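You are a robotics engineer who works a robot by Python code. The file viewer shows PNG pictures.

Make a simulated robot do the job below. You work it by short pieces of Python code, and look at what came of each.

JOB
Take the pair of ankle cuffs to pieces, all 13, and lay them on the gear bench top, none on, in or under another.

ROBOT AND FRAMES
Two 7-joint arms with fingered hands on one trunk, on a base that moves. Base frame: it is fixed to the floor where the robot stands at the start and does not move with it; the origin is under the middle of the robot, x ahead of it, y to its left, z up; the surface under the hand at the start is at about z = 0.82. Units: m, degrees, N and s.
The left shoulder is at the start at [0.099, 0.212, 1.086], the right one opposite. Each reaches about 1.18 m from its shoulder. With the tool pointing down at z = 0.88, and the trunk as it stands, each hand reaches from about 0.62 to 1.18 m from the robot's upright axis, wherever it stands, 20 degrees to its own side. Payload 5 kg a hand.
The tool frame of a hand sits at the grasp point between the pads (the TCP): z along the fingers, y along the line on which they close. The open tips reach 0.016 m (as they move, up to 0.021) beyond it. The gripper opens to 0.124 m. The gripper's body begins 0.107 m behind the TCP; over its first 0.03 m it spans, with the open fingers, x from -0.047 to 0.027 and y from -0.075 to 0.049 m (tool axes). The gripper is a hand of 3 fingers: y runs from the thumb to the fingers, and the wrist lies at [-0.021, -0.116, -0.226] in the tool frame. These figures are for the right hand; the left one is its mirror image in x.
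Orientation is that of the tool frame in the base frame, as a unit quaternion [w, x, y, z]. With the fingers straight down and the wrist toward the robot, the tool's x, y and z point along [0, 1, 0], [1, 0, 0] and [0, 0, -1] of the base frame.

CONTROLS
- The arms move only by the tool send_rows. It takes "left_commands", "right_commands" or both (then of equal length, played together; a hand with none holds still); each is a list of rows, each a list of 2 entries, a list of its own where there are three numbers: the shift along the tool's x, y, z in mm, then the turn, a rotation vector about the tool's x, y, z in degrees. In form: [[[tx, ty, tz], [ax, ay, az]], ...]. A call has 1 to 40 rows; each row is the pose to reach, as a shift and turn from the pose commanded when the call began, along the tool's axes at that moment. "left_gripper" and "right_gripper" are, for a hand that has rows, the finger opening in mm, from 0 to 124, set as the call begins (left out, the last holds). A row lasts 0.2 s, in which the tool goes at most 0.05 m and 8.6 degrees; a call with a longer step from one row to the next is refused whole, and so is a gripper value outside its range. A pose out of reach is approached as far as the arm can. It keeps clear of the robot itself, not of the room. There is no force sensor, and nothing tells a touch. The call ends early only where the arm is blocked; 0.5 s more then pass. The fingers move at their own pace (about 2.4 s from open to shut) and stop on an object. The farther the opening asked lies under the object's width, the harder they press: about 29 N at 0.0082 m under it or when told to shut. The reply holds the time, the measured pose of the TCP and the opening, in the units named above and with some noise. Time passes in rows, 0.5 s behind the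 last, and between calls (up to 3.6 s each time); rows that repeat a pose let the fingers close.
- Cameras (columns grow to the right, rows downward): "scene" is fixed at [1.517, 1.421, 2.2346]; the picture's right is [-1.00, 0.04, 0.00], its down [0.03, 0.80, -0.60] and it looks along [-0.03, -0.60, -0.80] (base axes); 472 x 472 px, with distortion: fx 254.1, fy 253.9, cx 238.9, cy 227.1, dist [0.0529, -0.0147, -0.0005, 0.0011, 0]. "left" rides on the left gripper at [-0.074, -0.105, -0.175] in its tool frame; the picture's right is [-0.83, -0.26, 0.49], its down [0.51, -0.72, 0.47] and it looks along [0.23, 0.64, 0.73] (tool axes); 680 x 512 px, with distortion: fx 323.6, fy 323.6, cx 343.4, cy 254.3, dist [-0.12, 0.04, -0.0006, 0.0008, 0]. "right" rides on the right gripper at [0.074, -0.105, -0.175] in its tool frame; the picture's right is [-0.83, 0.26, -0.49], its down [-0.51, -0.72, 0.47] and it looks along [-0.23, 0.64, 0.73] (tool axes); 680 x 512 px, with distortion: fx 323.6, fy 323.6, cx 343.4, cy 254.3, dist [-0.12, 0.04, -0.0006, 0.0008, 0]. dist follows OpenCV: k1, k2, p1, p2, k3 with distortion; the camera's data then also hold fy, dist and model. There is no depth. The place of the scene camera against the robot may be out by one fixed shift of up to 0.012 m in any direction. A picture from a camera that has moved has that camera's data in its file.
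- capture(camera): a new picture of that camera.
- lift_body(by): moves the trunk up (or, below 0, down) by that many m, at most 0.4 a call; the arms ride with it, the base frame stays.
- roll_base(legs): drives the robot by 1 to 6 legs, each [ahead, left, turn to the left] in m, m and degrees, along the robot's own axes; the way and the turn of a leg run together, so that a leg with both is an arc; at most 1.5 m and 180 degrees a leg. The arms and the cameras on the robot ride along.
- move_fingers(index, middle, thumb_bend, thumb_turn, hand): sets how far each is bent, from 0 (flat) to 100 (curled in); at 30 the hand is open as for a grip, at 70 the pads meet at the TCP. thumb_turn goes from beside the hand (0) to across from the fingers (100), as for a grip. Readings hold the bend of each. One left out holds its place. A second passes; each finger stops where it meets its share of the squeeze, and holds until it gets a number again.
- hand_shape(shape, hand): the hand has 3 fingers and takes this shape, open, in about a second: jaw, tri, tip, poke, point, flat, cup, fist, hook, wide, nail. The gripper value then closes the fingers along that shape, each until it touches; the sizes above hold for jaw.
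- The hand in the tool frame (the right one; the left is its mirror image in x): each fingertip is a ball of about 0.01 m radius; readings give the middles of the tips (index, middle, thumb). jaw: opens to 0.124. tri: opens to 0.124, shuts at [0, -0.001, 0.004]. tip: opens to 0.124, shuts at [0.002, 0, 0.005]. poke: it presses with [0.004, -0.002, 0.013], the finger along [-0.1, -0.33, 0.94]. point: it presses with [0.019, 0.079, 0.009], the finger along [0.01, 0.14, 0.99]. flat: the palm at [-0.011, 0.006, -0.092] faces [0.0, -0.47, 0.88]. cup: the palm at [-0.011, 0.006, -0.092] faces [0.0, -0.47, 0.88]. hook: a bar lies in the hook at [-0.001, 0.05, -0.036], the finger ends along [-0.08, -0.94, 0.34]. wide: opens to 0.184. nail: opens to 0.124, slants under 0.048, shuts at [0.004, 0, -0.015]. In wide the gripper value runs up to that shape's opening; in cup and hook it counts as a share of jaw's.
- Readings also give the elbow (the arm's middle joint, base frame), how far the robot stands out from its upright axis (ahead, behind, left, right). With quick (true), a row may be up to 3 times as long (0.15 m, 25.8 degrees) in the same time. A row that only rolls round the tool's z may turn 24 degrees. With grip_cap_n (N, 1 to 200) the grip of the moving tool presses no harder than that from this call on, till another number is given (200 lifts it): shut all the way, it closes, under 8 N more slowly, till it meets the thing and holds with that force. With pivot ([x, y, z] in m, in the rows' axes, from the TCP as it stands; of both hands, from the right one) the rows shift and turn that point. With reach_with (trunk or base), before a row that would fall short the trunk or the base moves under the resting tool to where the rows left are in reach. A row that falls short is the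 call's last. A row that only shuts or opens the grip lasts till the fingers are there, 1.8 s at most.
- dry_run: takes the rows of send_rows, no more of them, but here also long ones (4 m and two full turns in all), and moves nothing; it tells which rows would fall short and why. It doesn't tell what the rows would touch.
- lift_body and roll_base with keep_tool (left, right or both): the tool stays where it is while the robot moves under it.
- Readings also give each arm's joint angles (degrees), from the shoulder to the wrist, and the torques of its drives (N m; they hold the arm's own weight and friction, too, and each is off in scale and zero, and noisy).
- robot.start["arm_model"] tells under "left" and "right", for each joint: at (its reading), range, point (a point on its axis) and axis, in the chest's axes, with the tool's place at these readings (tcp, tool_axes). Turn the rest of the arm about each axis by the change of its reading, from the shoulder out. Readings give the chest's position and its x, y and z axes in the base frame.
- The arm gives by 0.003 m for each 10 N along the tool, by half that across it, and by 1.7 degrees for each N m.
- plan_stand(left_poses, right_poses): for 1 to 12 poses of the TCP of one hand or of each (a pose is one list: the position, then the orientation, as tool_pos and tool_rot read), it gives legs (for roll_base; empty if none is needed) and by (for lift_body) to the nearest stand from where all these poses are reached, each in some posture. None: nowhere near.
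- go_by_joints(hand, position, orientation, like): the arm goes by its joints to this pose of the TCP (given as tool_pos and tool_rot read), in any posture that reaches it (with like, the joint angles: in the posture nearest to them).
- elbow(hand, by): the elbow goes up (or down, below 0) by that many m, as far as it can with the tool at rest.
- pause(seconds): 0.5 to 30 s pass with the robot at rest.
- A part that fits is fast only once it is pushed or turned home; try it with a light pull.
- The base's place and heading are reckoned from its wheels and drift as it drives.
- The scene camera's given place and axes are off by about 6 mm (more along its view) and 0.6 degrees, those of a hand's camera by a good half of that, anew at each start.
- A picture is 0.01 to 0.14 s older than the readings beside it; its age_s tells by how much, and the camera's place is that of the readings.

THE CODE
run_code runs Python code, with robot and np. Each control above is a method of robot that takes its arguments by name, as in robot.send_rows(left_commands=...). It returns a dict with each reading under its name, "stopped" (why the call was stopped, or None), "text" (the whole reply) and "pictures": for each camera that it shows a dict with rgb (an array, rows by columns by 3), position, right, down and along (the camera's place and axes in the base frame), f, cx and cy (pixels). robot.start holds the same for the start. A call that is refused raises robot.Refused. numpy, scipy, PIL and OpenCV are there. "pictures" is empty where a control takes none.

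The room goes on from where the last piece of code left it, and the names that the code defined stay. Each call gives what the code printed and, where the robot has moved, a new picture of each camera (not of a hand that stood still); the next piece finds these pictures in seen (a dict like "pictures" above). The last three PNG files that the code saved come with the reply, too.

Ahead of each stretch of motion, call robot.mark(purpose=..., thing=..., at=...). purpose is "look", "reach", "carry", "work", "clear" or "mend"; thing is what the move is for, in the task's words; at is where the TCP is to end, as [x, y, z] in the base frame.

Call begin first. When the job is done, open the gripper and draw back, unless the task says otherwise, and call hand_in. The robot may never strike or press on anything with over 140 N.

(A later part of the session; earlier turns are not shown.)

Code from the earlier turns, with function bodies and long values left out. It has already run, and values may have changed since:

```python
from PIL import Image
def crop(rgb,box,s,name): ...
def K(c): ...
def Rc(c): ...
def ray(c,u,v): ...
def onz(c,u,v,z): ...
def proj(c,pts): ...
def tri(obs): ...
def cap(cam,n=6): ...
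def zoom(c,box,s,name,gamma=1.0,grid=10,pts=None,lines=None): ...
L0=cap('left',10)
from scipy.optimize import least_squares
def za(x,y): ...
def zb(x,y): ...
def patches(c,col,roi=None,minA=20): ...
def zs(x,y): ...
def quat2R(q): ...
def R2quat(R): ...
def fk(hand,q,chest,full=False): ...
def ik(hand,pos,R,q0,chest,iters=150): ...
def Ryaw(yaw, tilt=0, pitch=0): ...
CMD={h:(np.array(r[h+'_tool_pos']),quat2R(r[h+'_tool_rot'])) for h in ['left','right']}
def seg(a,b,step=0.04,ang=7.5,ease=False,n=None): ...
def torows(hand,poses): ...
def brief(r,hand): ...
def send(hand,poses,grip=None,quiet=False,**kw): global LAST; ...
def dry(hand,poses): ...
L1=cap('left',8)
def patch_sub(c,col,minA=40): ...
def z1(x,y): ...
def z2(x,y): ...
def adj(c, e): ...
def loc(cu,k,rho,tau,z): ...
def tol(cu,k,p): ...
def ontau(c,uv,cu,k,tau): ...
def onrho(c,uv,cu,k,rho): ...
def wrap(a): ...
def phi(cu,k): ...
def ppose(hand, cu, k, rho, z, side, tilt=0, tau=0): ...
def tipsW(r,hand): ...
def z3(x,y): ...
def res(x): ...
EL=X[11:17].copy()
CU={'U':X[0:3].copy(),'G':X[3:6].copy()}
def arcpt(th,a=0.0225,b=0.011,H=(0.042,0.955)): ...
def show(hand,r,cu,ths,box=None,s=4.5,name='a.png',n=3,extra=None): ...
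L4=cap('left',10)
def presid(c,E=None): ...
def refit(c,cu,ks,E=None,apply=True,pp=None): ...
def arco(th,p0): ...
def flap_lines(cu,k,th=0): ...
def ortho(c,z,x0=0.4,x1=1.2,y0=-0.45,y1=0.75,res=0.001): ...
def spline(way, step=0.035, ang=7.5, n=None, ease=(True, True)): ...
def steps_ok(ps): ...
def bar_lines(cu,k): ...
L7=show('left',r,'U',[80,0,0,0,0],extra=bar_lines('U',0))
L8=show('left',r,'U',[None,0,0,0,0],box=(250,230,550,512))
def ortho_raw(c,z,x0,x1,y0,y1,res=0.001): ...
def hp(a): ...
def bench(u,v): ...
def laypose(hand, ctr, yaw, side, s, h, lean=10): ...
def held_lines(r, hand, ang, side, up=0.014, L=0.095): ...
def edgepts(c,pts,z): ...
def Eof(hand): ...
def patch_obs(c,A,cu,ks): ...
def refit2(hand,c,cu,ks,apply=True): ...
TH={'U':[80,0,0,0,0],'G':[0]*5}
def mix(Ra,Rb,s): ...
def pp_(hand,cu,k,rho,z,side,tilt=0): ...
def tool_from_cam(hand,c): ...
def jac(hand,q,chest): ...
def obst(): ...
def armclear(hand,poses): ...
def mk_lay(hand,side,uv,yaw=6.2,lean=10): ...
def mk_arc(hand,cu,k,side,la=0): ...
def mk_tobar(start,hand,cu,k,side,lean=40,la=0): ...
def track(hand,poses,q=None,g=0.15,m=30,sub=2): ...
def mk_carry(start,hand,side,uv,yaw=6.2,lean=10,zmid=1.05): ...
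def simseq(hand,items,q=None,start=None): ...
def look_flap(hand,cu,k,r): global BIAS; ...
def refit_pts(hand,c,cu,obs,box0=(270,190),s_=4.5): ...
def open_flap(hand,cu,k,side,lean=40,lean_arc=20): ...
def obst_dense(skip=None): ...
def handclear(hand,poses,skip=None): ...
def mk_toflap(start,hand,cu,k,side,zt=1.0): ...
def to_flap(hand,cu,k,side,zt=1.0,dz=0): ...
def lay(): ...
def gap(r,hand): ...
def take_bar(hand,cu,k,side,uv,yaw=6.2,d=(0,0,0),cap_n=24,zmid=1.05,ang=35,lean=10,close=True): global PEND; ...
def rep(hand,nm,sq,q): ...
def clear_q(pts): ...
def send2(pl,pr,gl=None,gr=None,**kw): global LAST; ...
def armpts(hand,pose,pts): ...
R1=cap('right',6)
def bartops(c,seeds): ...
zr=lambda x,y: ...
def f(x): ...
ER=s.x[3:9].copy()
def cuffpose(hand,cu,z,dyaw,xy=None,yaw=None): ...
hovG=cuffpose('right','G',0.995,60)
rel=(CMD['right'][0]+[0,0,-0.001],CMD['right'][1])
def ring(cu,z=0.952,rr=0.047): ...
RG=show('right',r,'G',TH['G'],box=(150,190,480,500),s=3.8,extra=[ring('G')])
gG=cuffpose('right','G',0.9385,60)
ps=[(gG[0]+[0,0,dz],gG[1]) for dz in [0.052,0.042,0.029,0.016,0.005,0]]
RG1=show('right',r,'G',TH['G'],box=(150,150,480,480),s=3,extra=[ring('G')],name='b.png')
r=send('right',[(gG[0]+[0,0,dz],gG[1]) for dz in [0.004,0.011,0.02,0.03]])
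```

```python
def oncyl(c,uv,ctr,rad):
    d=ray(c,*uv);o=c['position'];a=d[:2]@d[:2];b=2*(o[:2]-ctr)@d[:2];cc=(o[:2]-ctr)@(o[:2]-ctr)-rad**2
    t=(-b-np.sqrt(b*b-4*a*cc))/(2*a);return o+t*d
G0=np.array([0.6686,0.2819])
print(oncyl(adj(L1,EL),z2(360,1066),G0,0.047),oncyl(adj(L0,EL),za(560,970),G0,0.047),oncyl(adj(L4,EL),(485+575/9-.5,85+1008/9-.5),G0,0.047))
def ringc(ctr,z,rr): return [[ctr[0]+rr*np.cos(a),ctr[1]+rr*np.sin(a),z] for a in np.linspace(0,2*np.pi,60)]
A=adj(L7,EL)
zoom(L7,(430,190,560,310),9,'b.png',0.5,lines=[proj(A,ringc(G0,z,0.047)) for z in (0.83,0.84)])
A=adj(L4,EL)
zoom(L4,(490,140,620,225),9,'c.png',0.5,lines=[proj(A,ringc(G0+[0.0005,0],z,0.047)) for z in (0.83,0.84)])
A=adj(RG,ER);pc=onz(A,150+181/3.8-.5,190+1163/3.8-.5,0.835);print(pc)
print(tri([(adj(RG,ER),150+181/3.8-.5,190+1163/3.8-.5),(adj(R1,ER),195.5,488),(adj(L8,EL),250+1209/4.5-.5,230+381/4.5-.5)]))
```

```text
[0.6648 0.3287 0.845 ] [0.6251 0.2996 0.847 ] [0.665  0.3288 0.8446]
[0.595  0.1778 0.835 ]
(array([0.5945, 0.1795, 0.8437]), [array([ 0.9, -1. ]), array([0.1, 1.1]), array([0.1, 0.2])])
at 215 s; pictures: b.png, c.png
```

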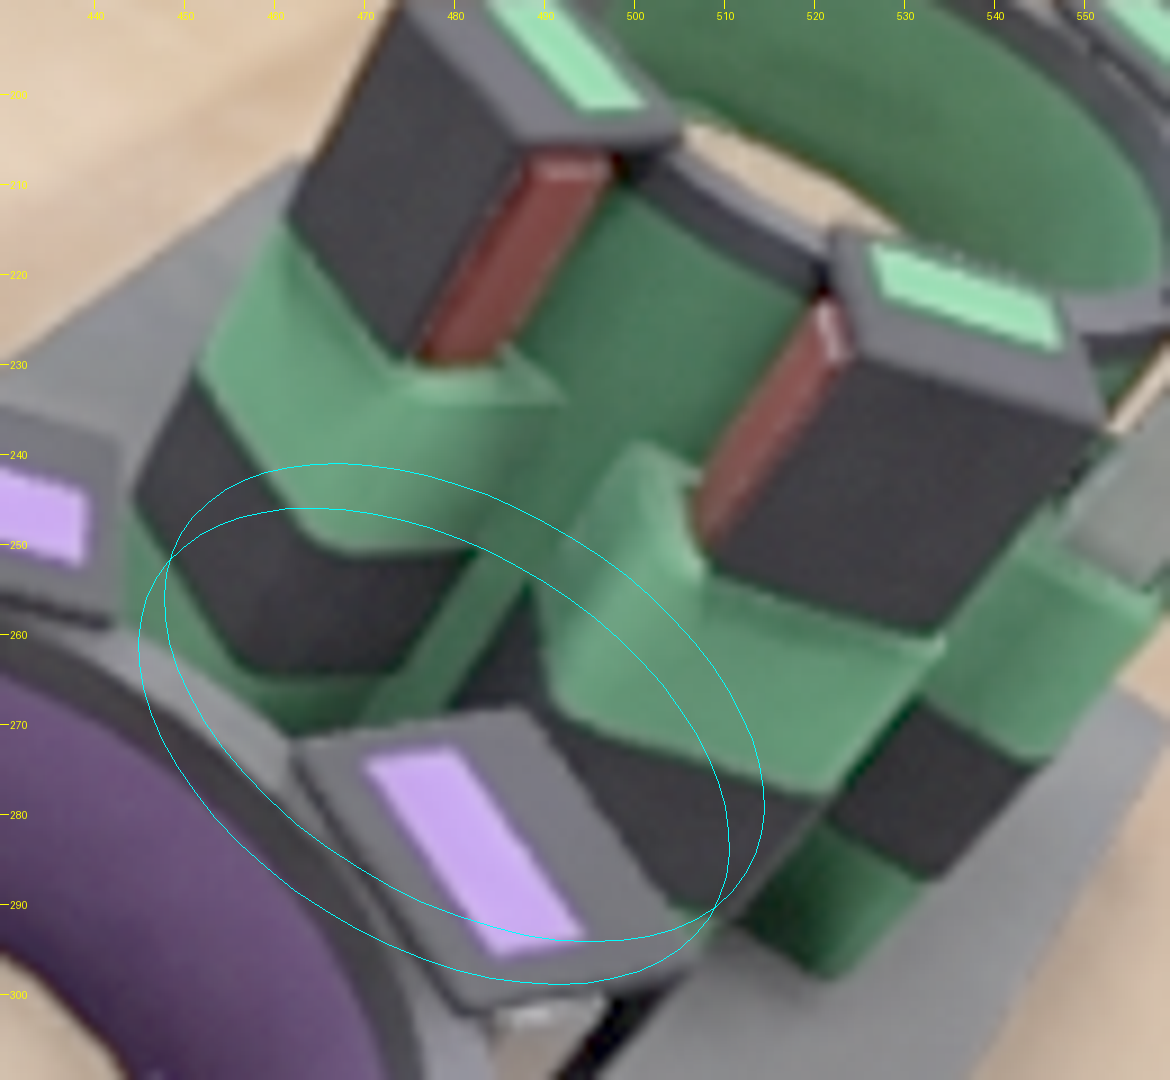

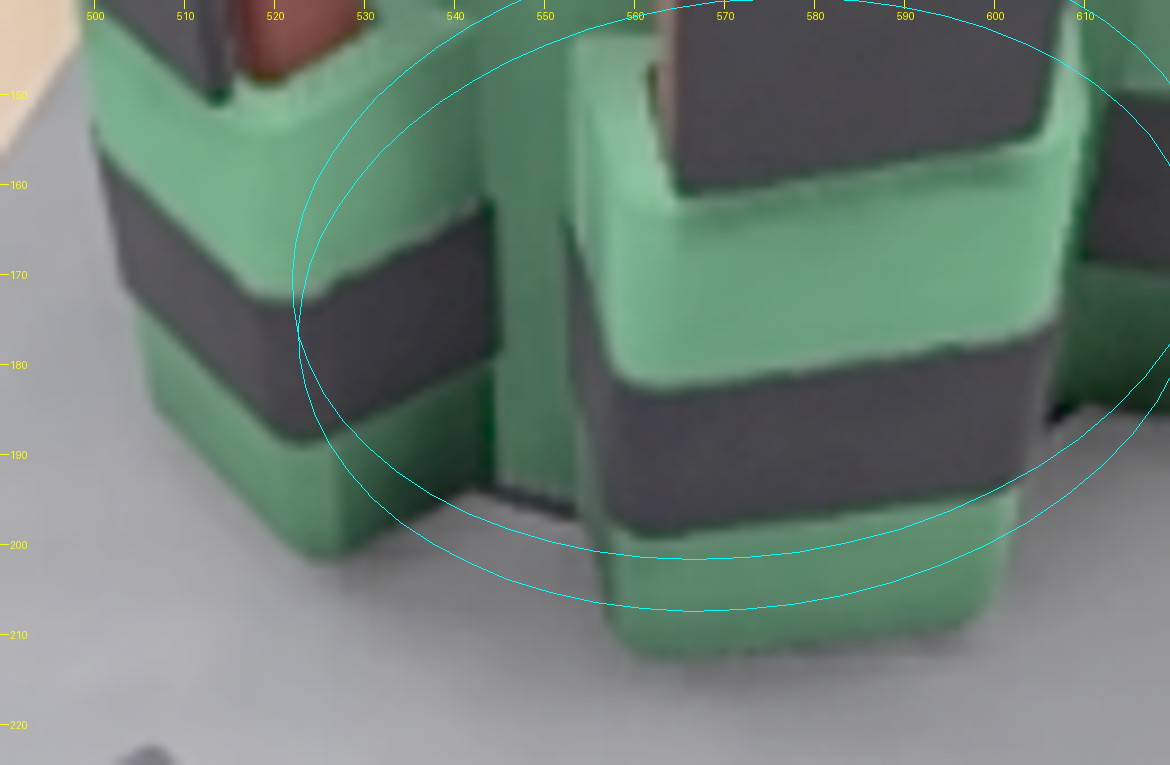

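```python
dst=cuffpose('right','G',0.9385-0.025,60,bench(0.26,-0.82))
ups=[(gG[0]+[0,0,dz],gG[1]) for dz in [0.042,0.06,0.08]]
top=(gG[0]+[0,0,0.10],gG[1]);m1=(top[0]*0.8+dst[0]*0.2,gG[1]);m1[0][2]=top[0][2]+0.005
m2=(top[0]*0.15+dst[0]*0.85,gG[1]);m2[0][2]=dst[0][2]+0.075
ps=ups+spline([ups[-1],top,m1,m2,(dst[0]+[0,0,0.035],dst[1])],0.036,7,ease=(False,False))+[(dst[0]+[0,0,dz],dst[1]) for dz in [0.02,0.009,0.003,0]]
for p,R in ps: print(p.round(3),end=' ')
assert armclear('right',ps)>0.04;dry('right',ps)
r=send('right',ps);print(r['right_elbow'])
RG3=cap('right',4);zoom(RG3,(150,150,480,512),3,'a.png',0.6)
```

```text
[0.665 0.283 0.984] [0.665 0.283 1.002] [0.665 0.283 1.022] [0.666 0.279 1.044] [0.676 0.247 1.047] [0.69  0.204 1.047] [0.701 0.169 1.047] [0.711 0.136 1.045] [0.722 0.102 1.042] [0.733 0.068 1.037] [0.743 0.035 1.031] [0.754 0.002 1.024] [ 0.764 -0.031  1.016] [ 0.774 -0.064  1.008] [ 0.784 -0.095  0.998] [ 0.794 -0.126  0.988] [ 0.803 -0.155  0.972] [ 0.812 -0.184  0.952] [ 0.812 -0.184  0.938] [ 0.812 -0.184  0.926] [ 0.812 -0.184  0.92 ] [ 0.812 -0.184  0.918] arm clearance 0.177 at row 0/22 link 18; last elbow [ 0.43 -0.54  1.01] last q [105.  46. -56.  92.  91. -75. -23.]
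every row is in reach
right fingertips at the last pose, as now bent (base frame): [[0.828, -0.132, 0.913], [0.85, -0.142, 0.913], [0.789, -0.23, 0.914]]
right t 219.2 stopped None pos [ 0.8133 -0.1839  0.9204] err mm [1.  0.3 2.9] rot err [0.  0.  0.1] open 0.0856
   tips [[0.0094, 0.0524, 0.0047], [-0.015, 0.0532, 0.0049], [-0.0004, -0.052, 0.0046]] q [105.6, 46.2, -56.6, 91.8, 91.1, -75.0, -23.4] tau [41.9, 8.2, 10.87, 3.6, 0.57, 1.27, 0.15]
[0.4347, -0.5352, 1.0121]
at 219 s; pictures: scene, right, a.png
```

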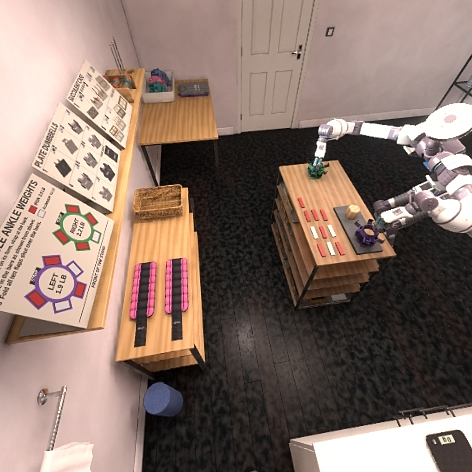

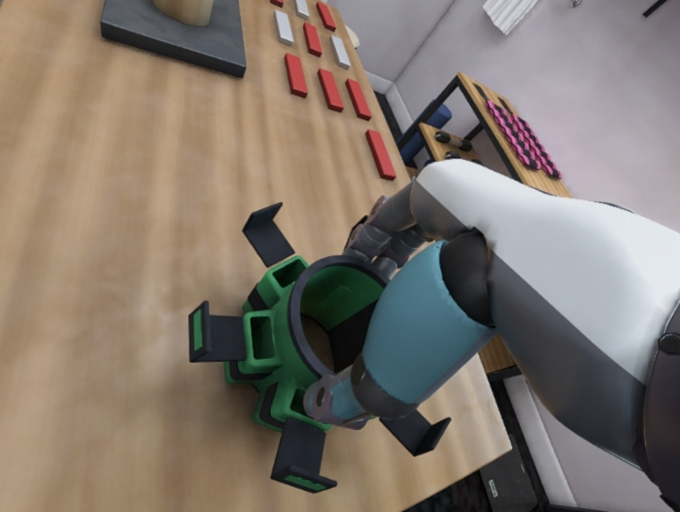

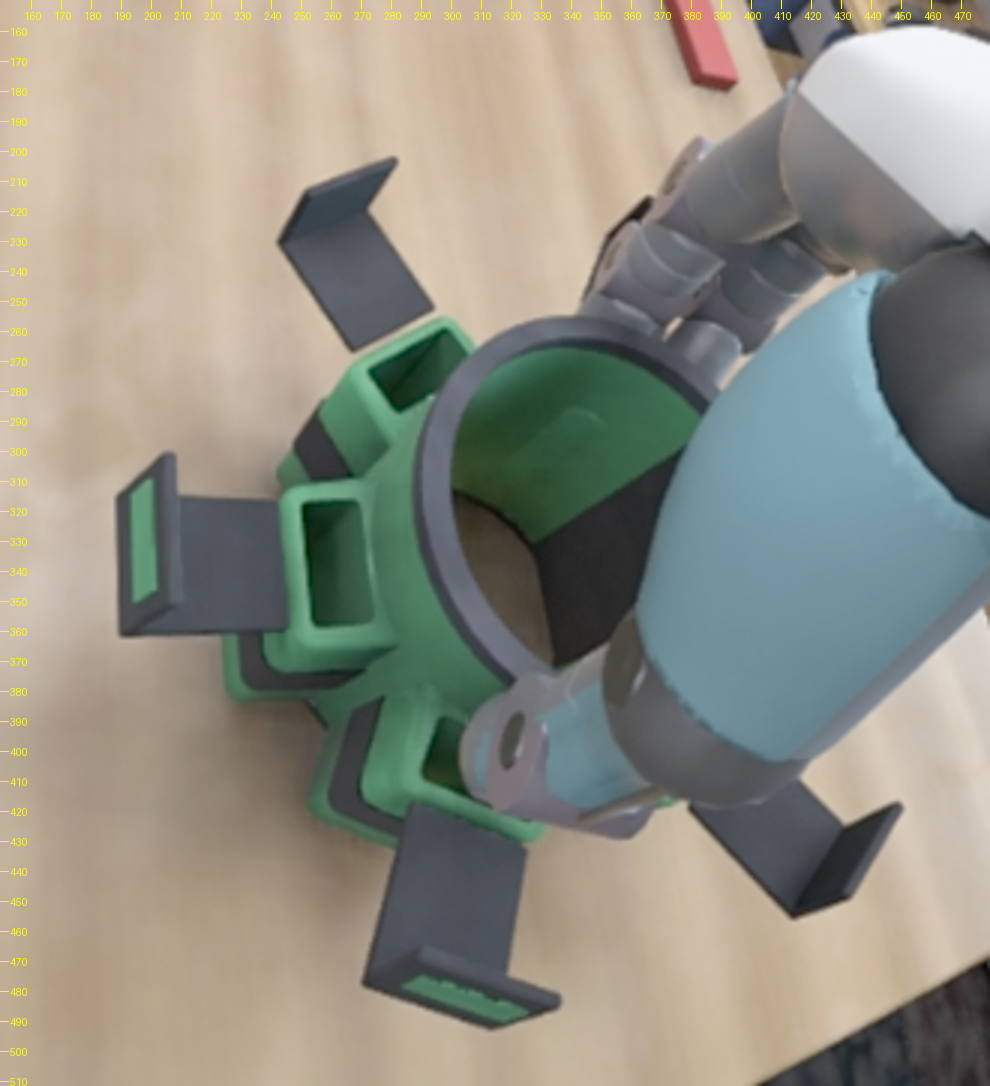

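```python
zoom(RG3,(90,0,260,90),7,'a.png',0.5)
p,R=tool_from_cam('right',RG3);print(p,tool_from_cam('right',RG1)[0])
```

```text
[ 0.8138 -0.1851  0.9208] [0.6667 0.2828 0.9426]
at 219 s; pictures: a.png
```

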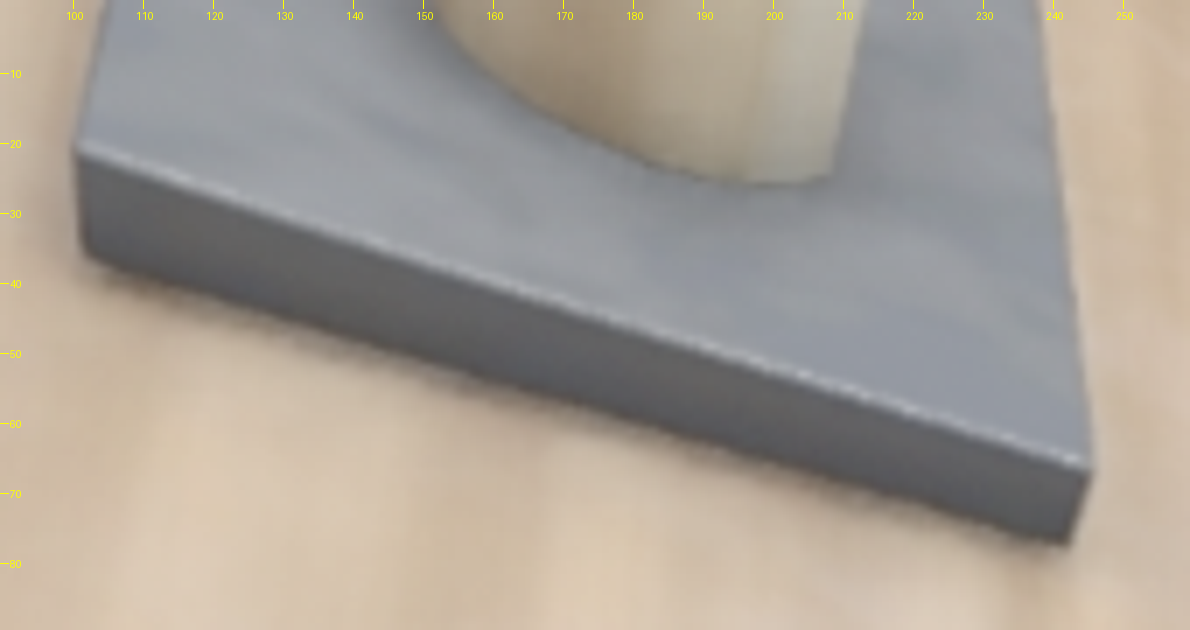

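```python
A=adj(RG3,ER);zq=lambda x,y:(90+x/7-.5,y/7-.5)
for top_,bot_ in [((74,145),(85,256)),((1094,463),(1070,546))]:
    pb=onz(A,*zq(*bot_),0.821);d=ray(A,*zq(*top_));o=A['position'];t=(pb[:2]-o[:2])@d[:2]/(d[:2]@d[:2]);print(pb,o+t*d)
```

```text
[0.5901 0.1863 0.821 ] [0.5898 0.1862 0.8394]
[0.7603 0.2049 0.821 ] [0.7598 0.205  0.8403]
at 219 s; pictures: none, as the robot has not moved
```

```python
robot.mark(purpose='clear',thing='green ankle cuff',at=[0.80,-0.29,1.09])
r=send('right',[(dst[0]+[0,0,0.002],dst[1])]*3,grip=108)
LW=show('left',r,'U',TH['U'],box=(360,230,640,490),s=4.5,extra=[ring('U')],n=5)
```

```text
right t 220.3 stopped None pos [ 0.8144 -0.1836  0.9195] err mm [2.1 0.6 0. ] rot err [0.1 0.1 0. ] open 0.1072
   tips [[0.0097, 0.0639, 0.0051], [-0.0153, 0.0628, 0.0051], [-0.0006, -0.063, 0.0045]] q [105.5, 46.2, -56.6, 91.8, 91.1, -75.1, -23.4] tau [47.71, 8.15, 13.65, 3.51, 0.54, 1.52, 0.32]
at 220 s; pictures: scene, right, a.png
```

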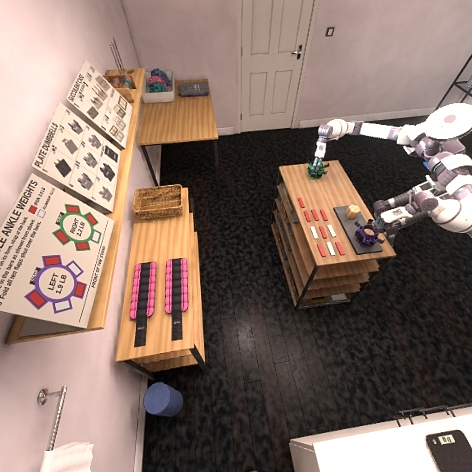

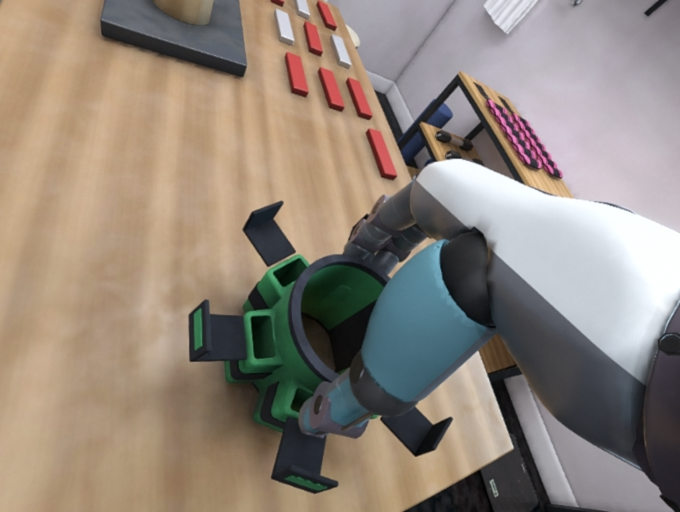

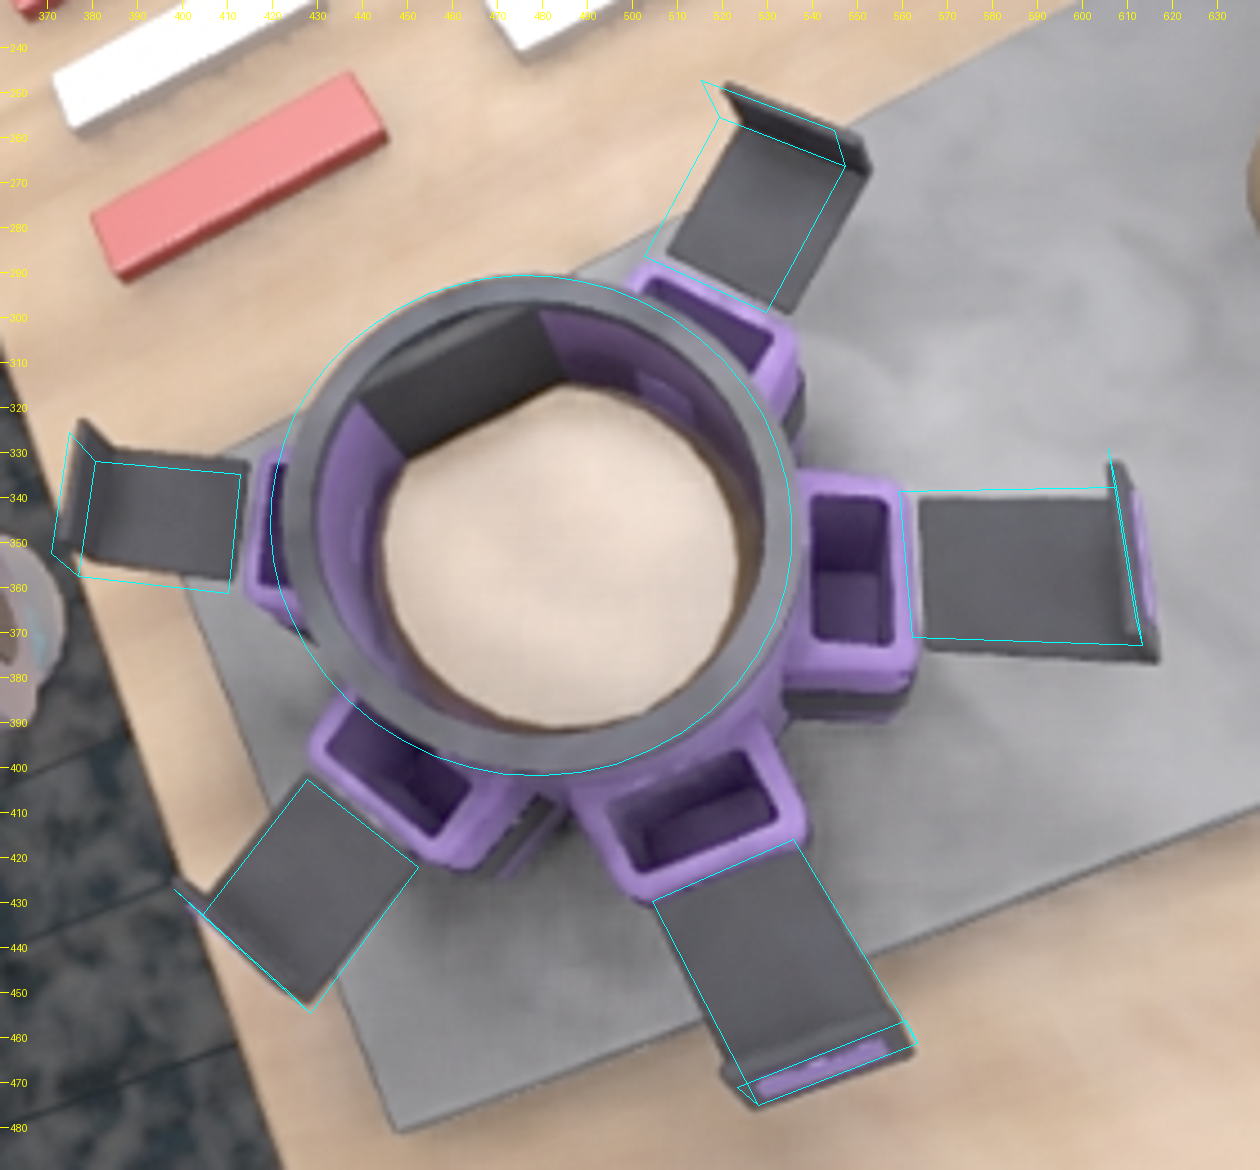

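```python
A=adj(LW,EL);zl=lambda x,y:np.array([360+x/4.5-.5,230+y/4.5-.5])
hin=[(0,-1,(250,461)),(0,1,(230,581)),(1,-1,(307,777)),(1,1,(421,866)),(2,-1,(654,902)),(2,1,(795,841)),(3,-1,(924,648)),(3,1,(917,499)),(4,-1,(790,314)),(4,1,(666,253))]
s=least_squares(lambda x:np.concatenate([proj(A,loc(x,k,0.0658,sg*0.0135,0.9225))[0]-zl(*q) for k,sg,q in hin]),CU['U'],x_scale=[.001,.001,1]);print(s.x,s.fun.round(1))
CU['U']=s.x.copy()
CU['G']=np.r_[bench(0.26,-0.82),3.4]   # where the green cuff now stands (heights 2 cm lower than modelled)
hovU=cuffpose('left','U',0.99,-60);gU=cuffpose('left','U',0.9385,-60)
pl=seg(CMD['left'],hovU,0.03,7.5,True)
cr=CMD['right'];rest=(np.array([0.80,-0.29,1.09]),cr[1])
pr=[(cr[0]+[0,0,dz],cr[1]) for dz in [0.006,0.02,0.042]]
pr+=spline([pr[-1],(cr[0]+[0,0,0.075],cr[1]),rest],0.03,7,ease=(False,True))
print(len(pl),len(pr));armclear('left',pl);armclear('right',pr)
robot.mark(purpose='reach',thing='purple ankle cuff',at=gU[0].tolist())
r=robot.hand_shape(shape='jaw',hand='left');LAST=r
r=send2(pl,pr,gl=108)
LU=show('left',r,'U',TH['U'],box=(220,190,550,500),s=3.8,extra=[ring('U')])
```

```text
[0.6454 0.4906 5.7697] [-0.3  0.3  0.7  0.2  0.3 -1.2 -0.7 -0.7 -0.1  0.6  0.6  1.3  0.4 -0.3
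  0.1 -0.2 -0.7 -0.2 -0.4  0. ]
11 10
arm clearance 0.185 at row 10/11 link 18; last elbow [0.17 0.68 1.12] last q [128.  85. -79. 101. 115. -73. -38.]
arm clearance 0.118 at row 0/10 link 18; last elbow [ 0.42 -0.56  1.09] last q [117.  50. -51.  85. 100. -90. -28.]
left t 224.0 stopped None pos [0.6426 0.4899 0.9938] err mm [-1.2  0.4 -0.2] rot err [ 0.1 -0.1  0. ] open 0.1071
   tips [[-0.0083, 0.0636, 0.005], [0.0165, 0.064, 0.0047], [-0.0003, -0.0652, 0.0047]] q [124.2, 84.9, -75.6, 101.3, 115.1, -73.8, -38.0] tau [26.5, 0.5, 29.27, -0.81, 1.36, 1.04, 0.2]
right t 224.0 stopped None pos [ 0.8011 -0.29    1.091 ] err mm [1.1 0.  1. ] rot err [0.1 0.1 0. ] open 0.1091
   tips [[0.0097, 0.0639, 0.0051], [-0.0147, 0.0641, 0.0044], [0.0001, -0.0648, 0.0035]] q [117.1, 49.9, -50.7, 84.4, 99.7, -90.3, -27.8] tau [44.15, 2.93, 12.19, 2.88, 0.51, 1.36, 0.52]
[0.1717, 0.6864, 1.1168] [0.4256, -0.5592, 1.0859]
at 224 s; pictures: scene, right, left, a.png
```

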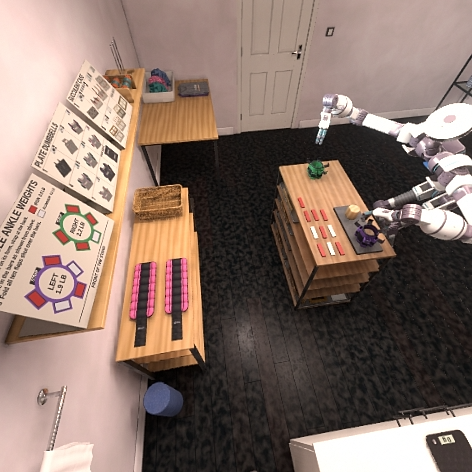

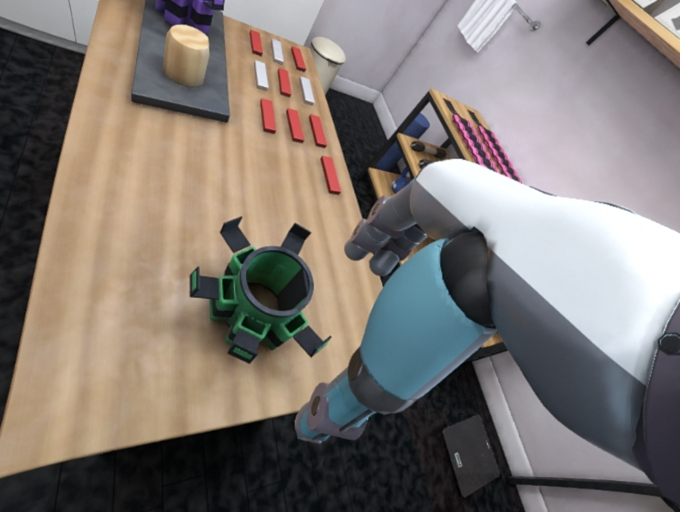

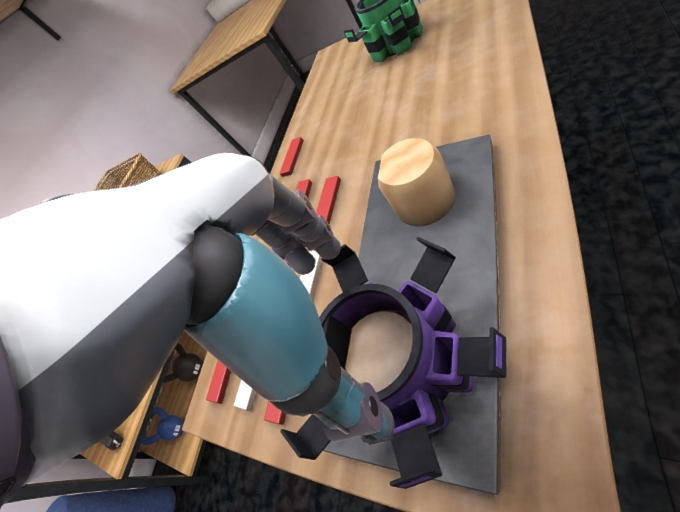

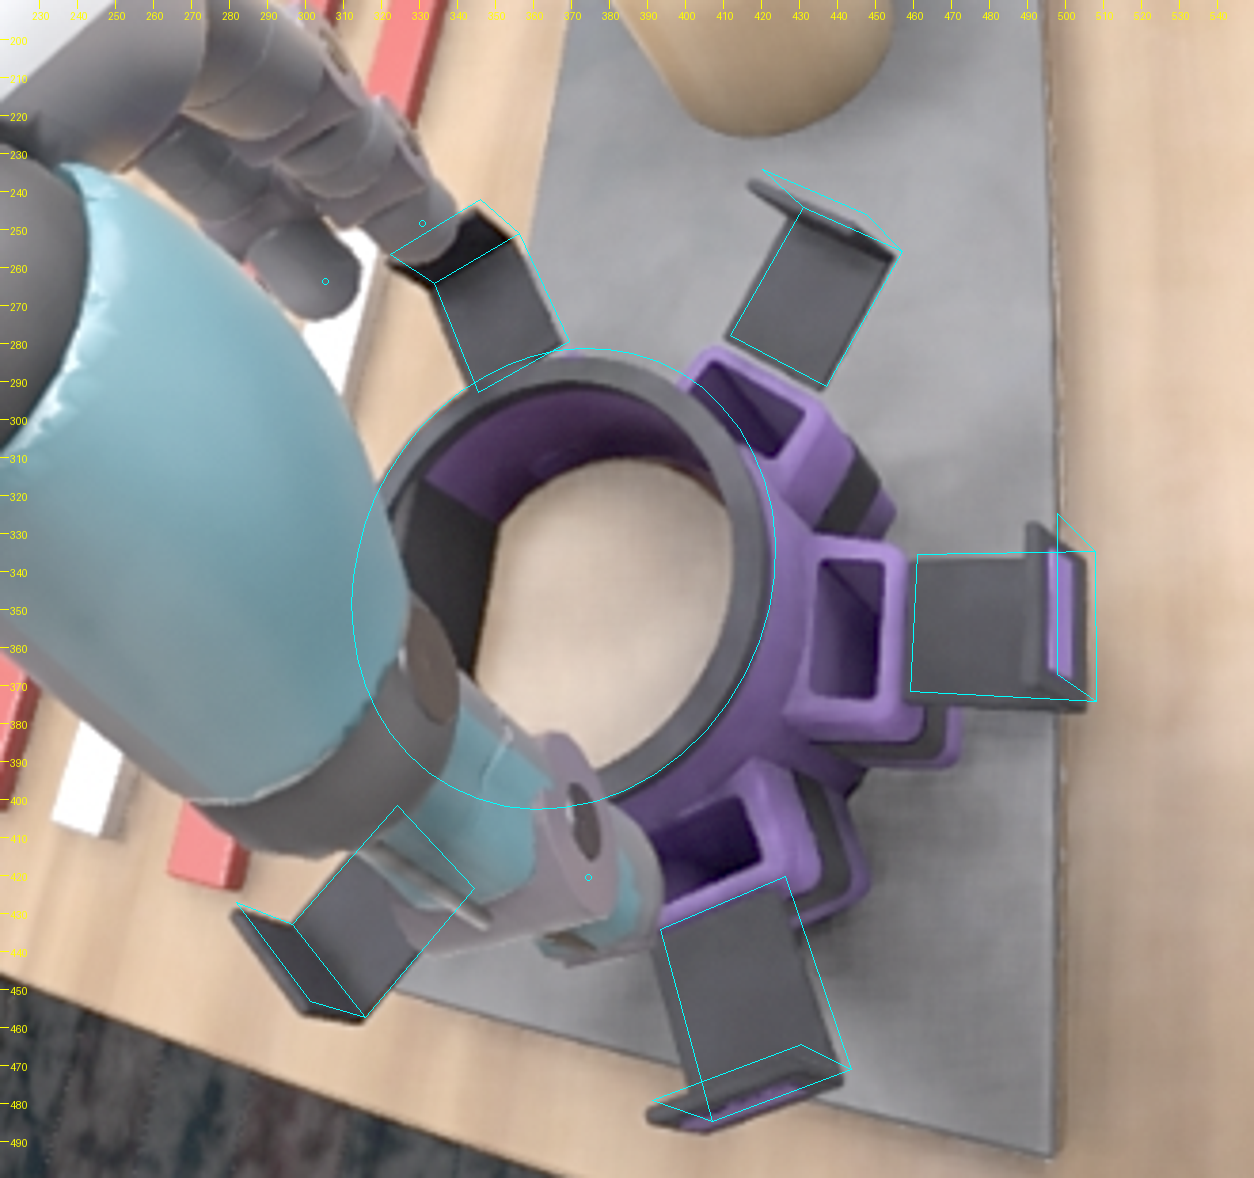

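```python
CU['U'][:2]+=[0.0008,0.0010];gU=cuffpose('left','U',0.9385,-60)
r=send('left',[(gU[0]+[0,0,dz],gU[1]) for dz in [0.044,0.031,0.017,0.005,0]])
r=send('left',[gU]*3,grip=0,grip_cap_n=15)
print([tol(CU['U'],4,p) for p in tipsW(r,'left')])
assert 0.080<r['left_opening']<0.10
dstU=cuffpose('left','U',0.9385-0.022,-60,bench(0.20,-0.585))
robot.mark(purpose='carry',thing='purple ankle cuff',at=dstU[0].tolist())
r=send('left',[(gU[0]+[0,0,dz],gU[1]) for dz in [0.004,0.011,0.02,0.03]])
c=show('left',r,'U',[None]*5,box=(220,150,550,512),s=3,extra=[ring('U',0.982)])
```

```text
left t 225.5 stopped None pos [0.6438 0.4909 0.9428] err mm [-0.8  0.4  0.3] rot err [ 0.2 -0.2 -0.1] open 0.1071
   tips [[-0.0083, 0.0636, 0.005], [0.0165, 0.064, 0.0047], [-0.0003, -0.0652, 0.0047]] q [119.5, 85.8, -77.0, 102.2, 114.5, -68.5, -40.6] tau [26.68, 2.56, 28.8, -0.7, 1.29, 1.07, 0.04]
left t 227.3 stopped None pos [0.6438 0.4907 0.9432] err mm [-0.8  0.2  0.7] rot err [ 0.3 -0.1 -0.1] open 0.0863
   tips [[-0.007, 0.0511, 0.0052], [0.0154, 0.052, 0.0052], [0.0004, -0.0541, 0.0042]] q [119.6, 85.8, -77.0, 102.2, 114.5, -68.6, -40.5] tau [25.69, 2.34, 28.56, -0.52, 0.85, 0.69, -0.04]
[array([ 0.0504, -0.0094,  0.9378]), array([0.0513, 0.013 , 0.9377]), array([-0.0548, -0.0022,  0.9393])]
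left t 228.5 stopped None pos [0.6441 0.4908 0.9725] err mm [-0.5  0.3  0. ] rot err [ 0.1 -0.2 -0.2] open 0.0863
   tips [[-0.007, 0.0511, 0.0052], [0.0154, 0.052, 0.0052], [0.0004, -0.0541, 0.0042]] q [120.9, 85.3, -74.7, 101.6, 114.7, -71.7, -39.1] tau [27.96, 0.96, 30.34, -1.47, 1.48, 0.93, 0.14]
at 229 s; pictures: scene, left, a.png
```

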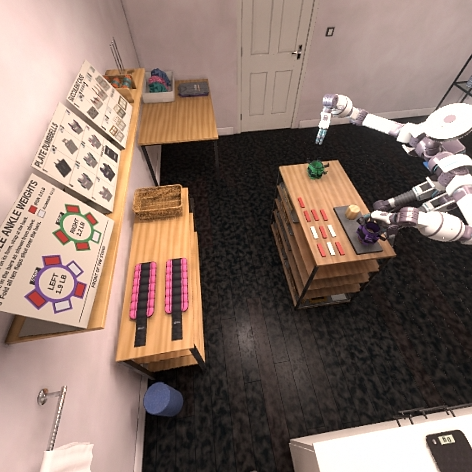

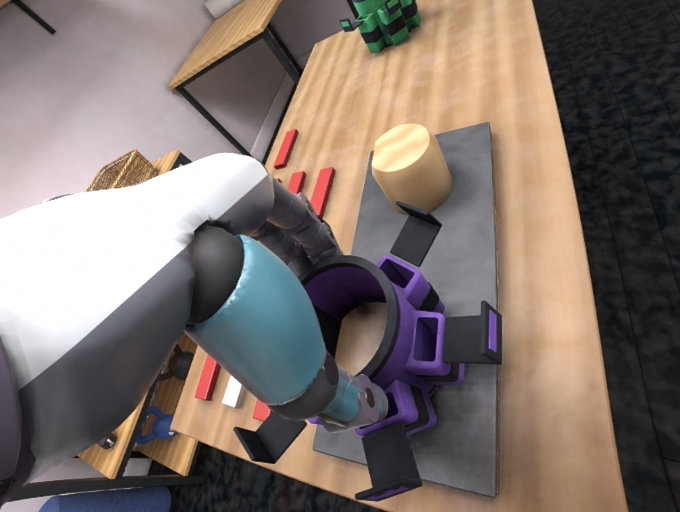

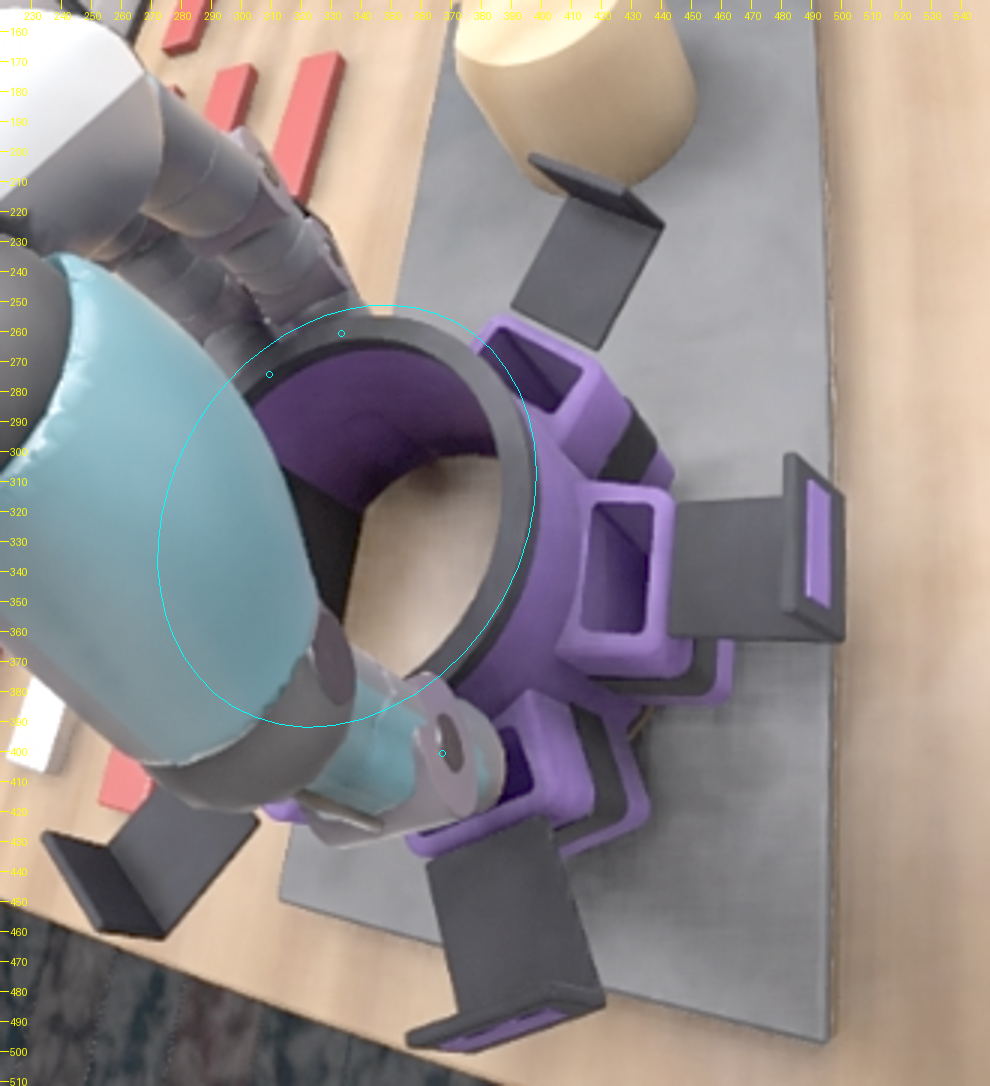

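```python
ups=[(gU[0]+[0,0,dz],gU[1]) for dz in [0.042,0.06,0.082]]
top=(gU[0]+[0,0,0.104],gU[1]);m1=(top[0]*0.85+dstU[0]*0.15,gU[1]);m1[0][2]=top[0][2]+0.008
m2=(top[0]*0.28+dstU[0]*0.72,gU[1]);m2[0][2]=top[0][2]+0.002
m3=(top[0]*0.04+dstU[0]*0.96,gU[1]);m3[0][2]=dstU[0][2]+0.08
ps=ups+spline([ups[-1],top,m1,m2,m3,(dstU[0]+[0,0,0.035],dstU[1])],0.036,7,ease=(False,False))+[(dstU[0]+[0,0,dz],dstU[1]) for dz in [0.02,0.009,0.003,0]]
for p,R in ps: print(p.round(3),end=' ')
assert armclear('left',ps)>0.04
d=dry('left',ps);assert 'every row is in reach' in d['text']
r=send('left',ps);print(r['left_elbow'])
c=cap('left',4);zoom(c,(220,150,550,512),3,'a.png',0.6)
```

```text
[0.645 0.49  0.984] [0.645 0.49  1.002] [0.645 0.49  1.024] [0.645 0.486 1.049] [0.652 0.449 1.054] [0.659 0.41  1.054] [0.666 0.376 1.054] [0.672 0.341 1.054] [0.678 0.307 1.053] [0.685 0.272 1.053] [0.691 0.238 1.052] [0.697 0.204 1.05 ] [0.703 0.171 1.049] [0.71  0.137 1.044] [0.716 0.102 1.031] [0.722 0.072 1.013] [0.725 0.052 0.99 ] [0.727 0.041 0.956] [0.727 0.041 0.94 ] [0.727 0.041 0.93 ] [0.727 0.041 0.924] [0.727 0.041 0.92 ] arm clearance 0.096 at row 21/22 link 7; last elbow [0.45 0.53 1.1 ] last q [122.  45. -82. 110.  83. -60.  12.]
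every row is in reach
left fingertips at the last pose, as now bent (base frame): [[0.751, -0.005, 0.916], [0.771, 0.008, 0.916], [0.696, 0.085, 0.917]]
left t 233.4 stopped None pos [0.7276 0.0417 0.921 ] err mm [0.2 0.8 0.5] rot err [ 0.  -0.1 -0.2] open 0.0864
   tips [[-0.007, 0.0511, 0.0052], [0.0148, 0.0526, 0.0048], [-0.0008, -0.054, 0.0044]] q [122.6, 45.4, -82.2, 109.9, 83.4, -60.0, 11.9] tau [48.35, -1.05, 30.13, -1.08, 0.14, 1.5, 0.04]
[0.4537, 0.5271, 1.0986]
at 233 s; pictures: scene, left, a.png
```

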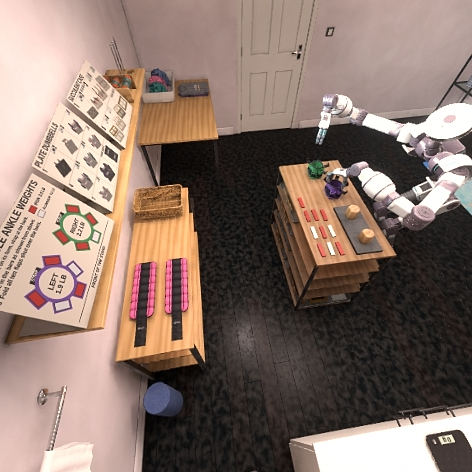

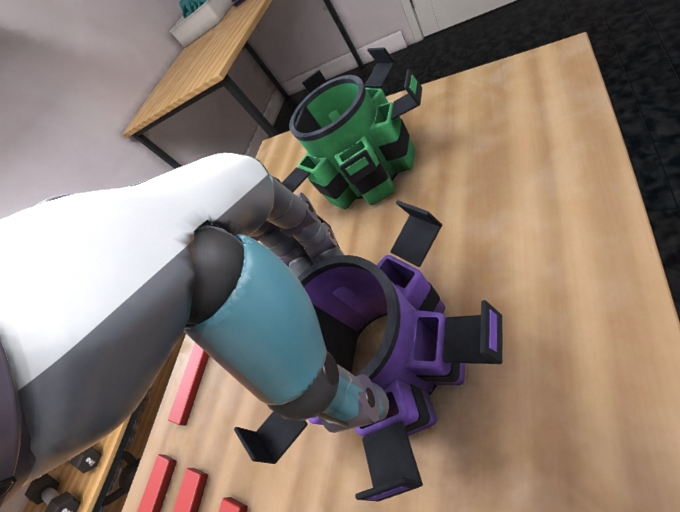

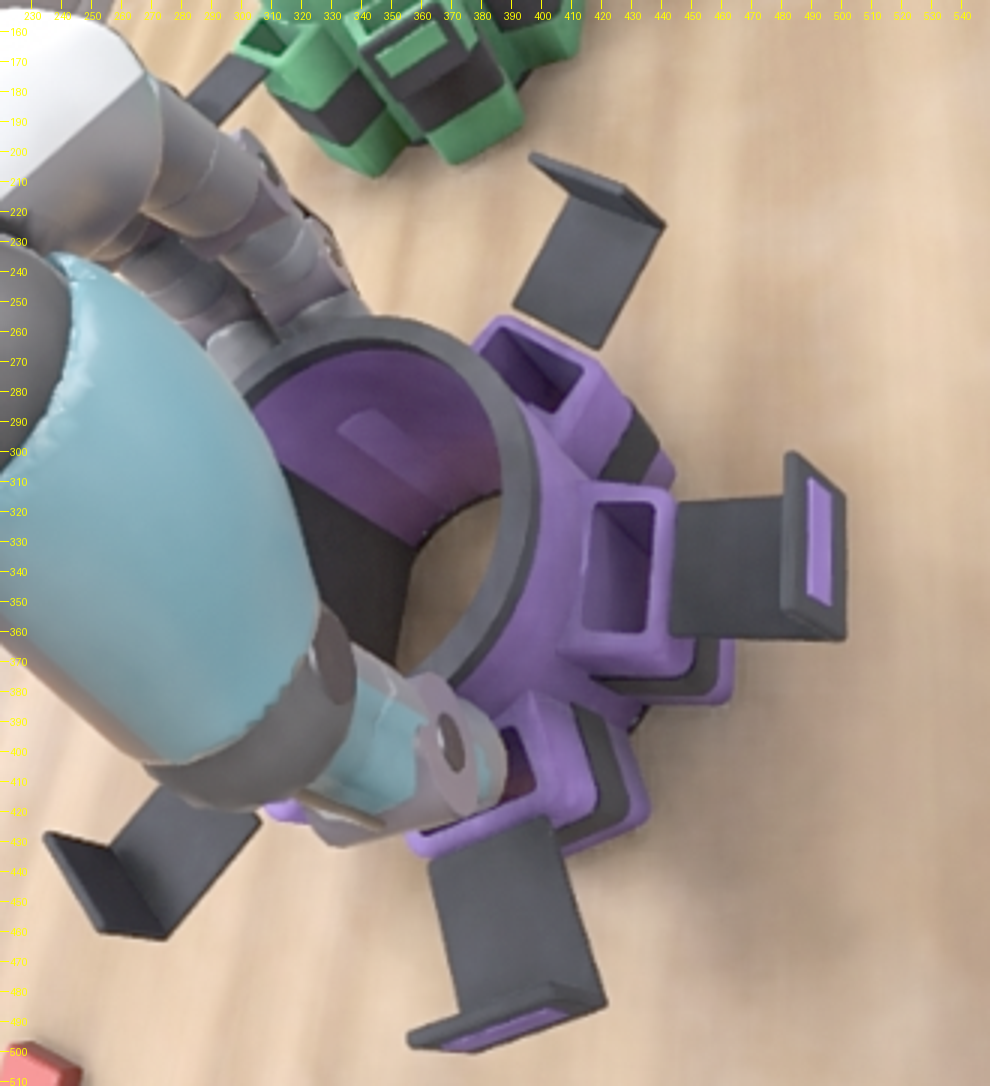

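```python
cl=CMD['left'];restL=(np.array([0.66,0.17,1.09]),cl[1])
robot.mark(purpose='clear',thing='purple ankle cuff',at=restL[0].tolist())
r=send('left',[cl],grip=108)
pl=[(cl[0]+[0,0,dz],cl[1]) for dz in [0.006,0.02,0.042]]
pl+=spline([pl[-1],(cl[0]+[0,0,0.075],cl[1]),restL],0.03,7,ease=(False,True))
assert r['left_opening']>0.098
r=send('left',pl)
zoom(cap('scene',8),(270,145,410,275),8,'a.png',0.8,grid=0)
Image.fromarray(cap('right',5)['rgb']).resize((1360,1024),Image.BICUBIC).save('b.png')
```

```text
left t 234.8 stopped None pos [0.7277 0.0416 0.921 ] err mm [0.3 0.7 0.5] rot err [ 0.  -0.1 -0.2] open 0.1087
   tips [[-0.0085, 0.0626, 0.0052], [0.016, 0.0628, 0.0046], [-0.0018, -0.0651, 0.0038]] q [122.6, 45.4, -82.2, 109.9, 83.4, -60.0, 11.9] tau [47.4, 0.56, 30.53, 0.77, 0.13, 1.33, -0.02]
left t 237.5 stopped None pos [0.6592 0.1693 1.0888] err mm [-0.8 -0.7 -1.2] rot err [-0.1 -0.1 -0.2] open 0.1087
   tips [[-0.0085, 0.0626, 0.0052], [0.016, 0.0628, 0.0046], [0.0003, -0.0648, 0.0033]] q [132.5, 59.6, -72.1, 114.6, 101.8, -73.3, 4.0] tau [39.06, -4.76, 27.04, -3.98, 0.44, 1.42, 0.08]
at 238 s; pictures: scene, left, a.png, b.png
```

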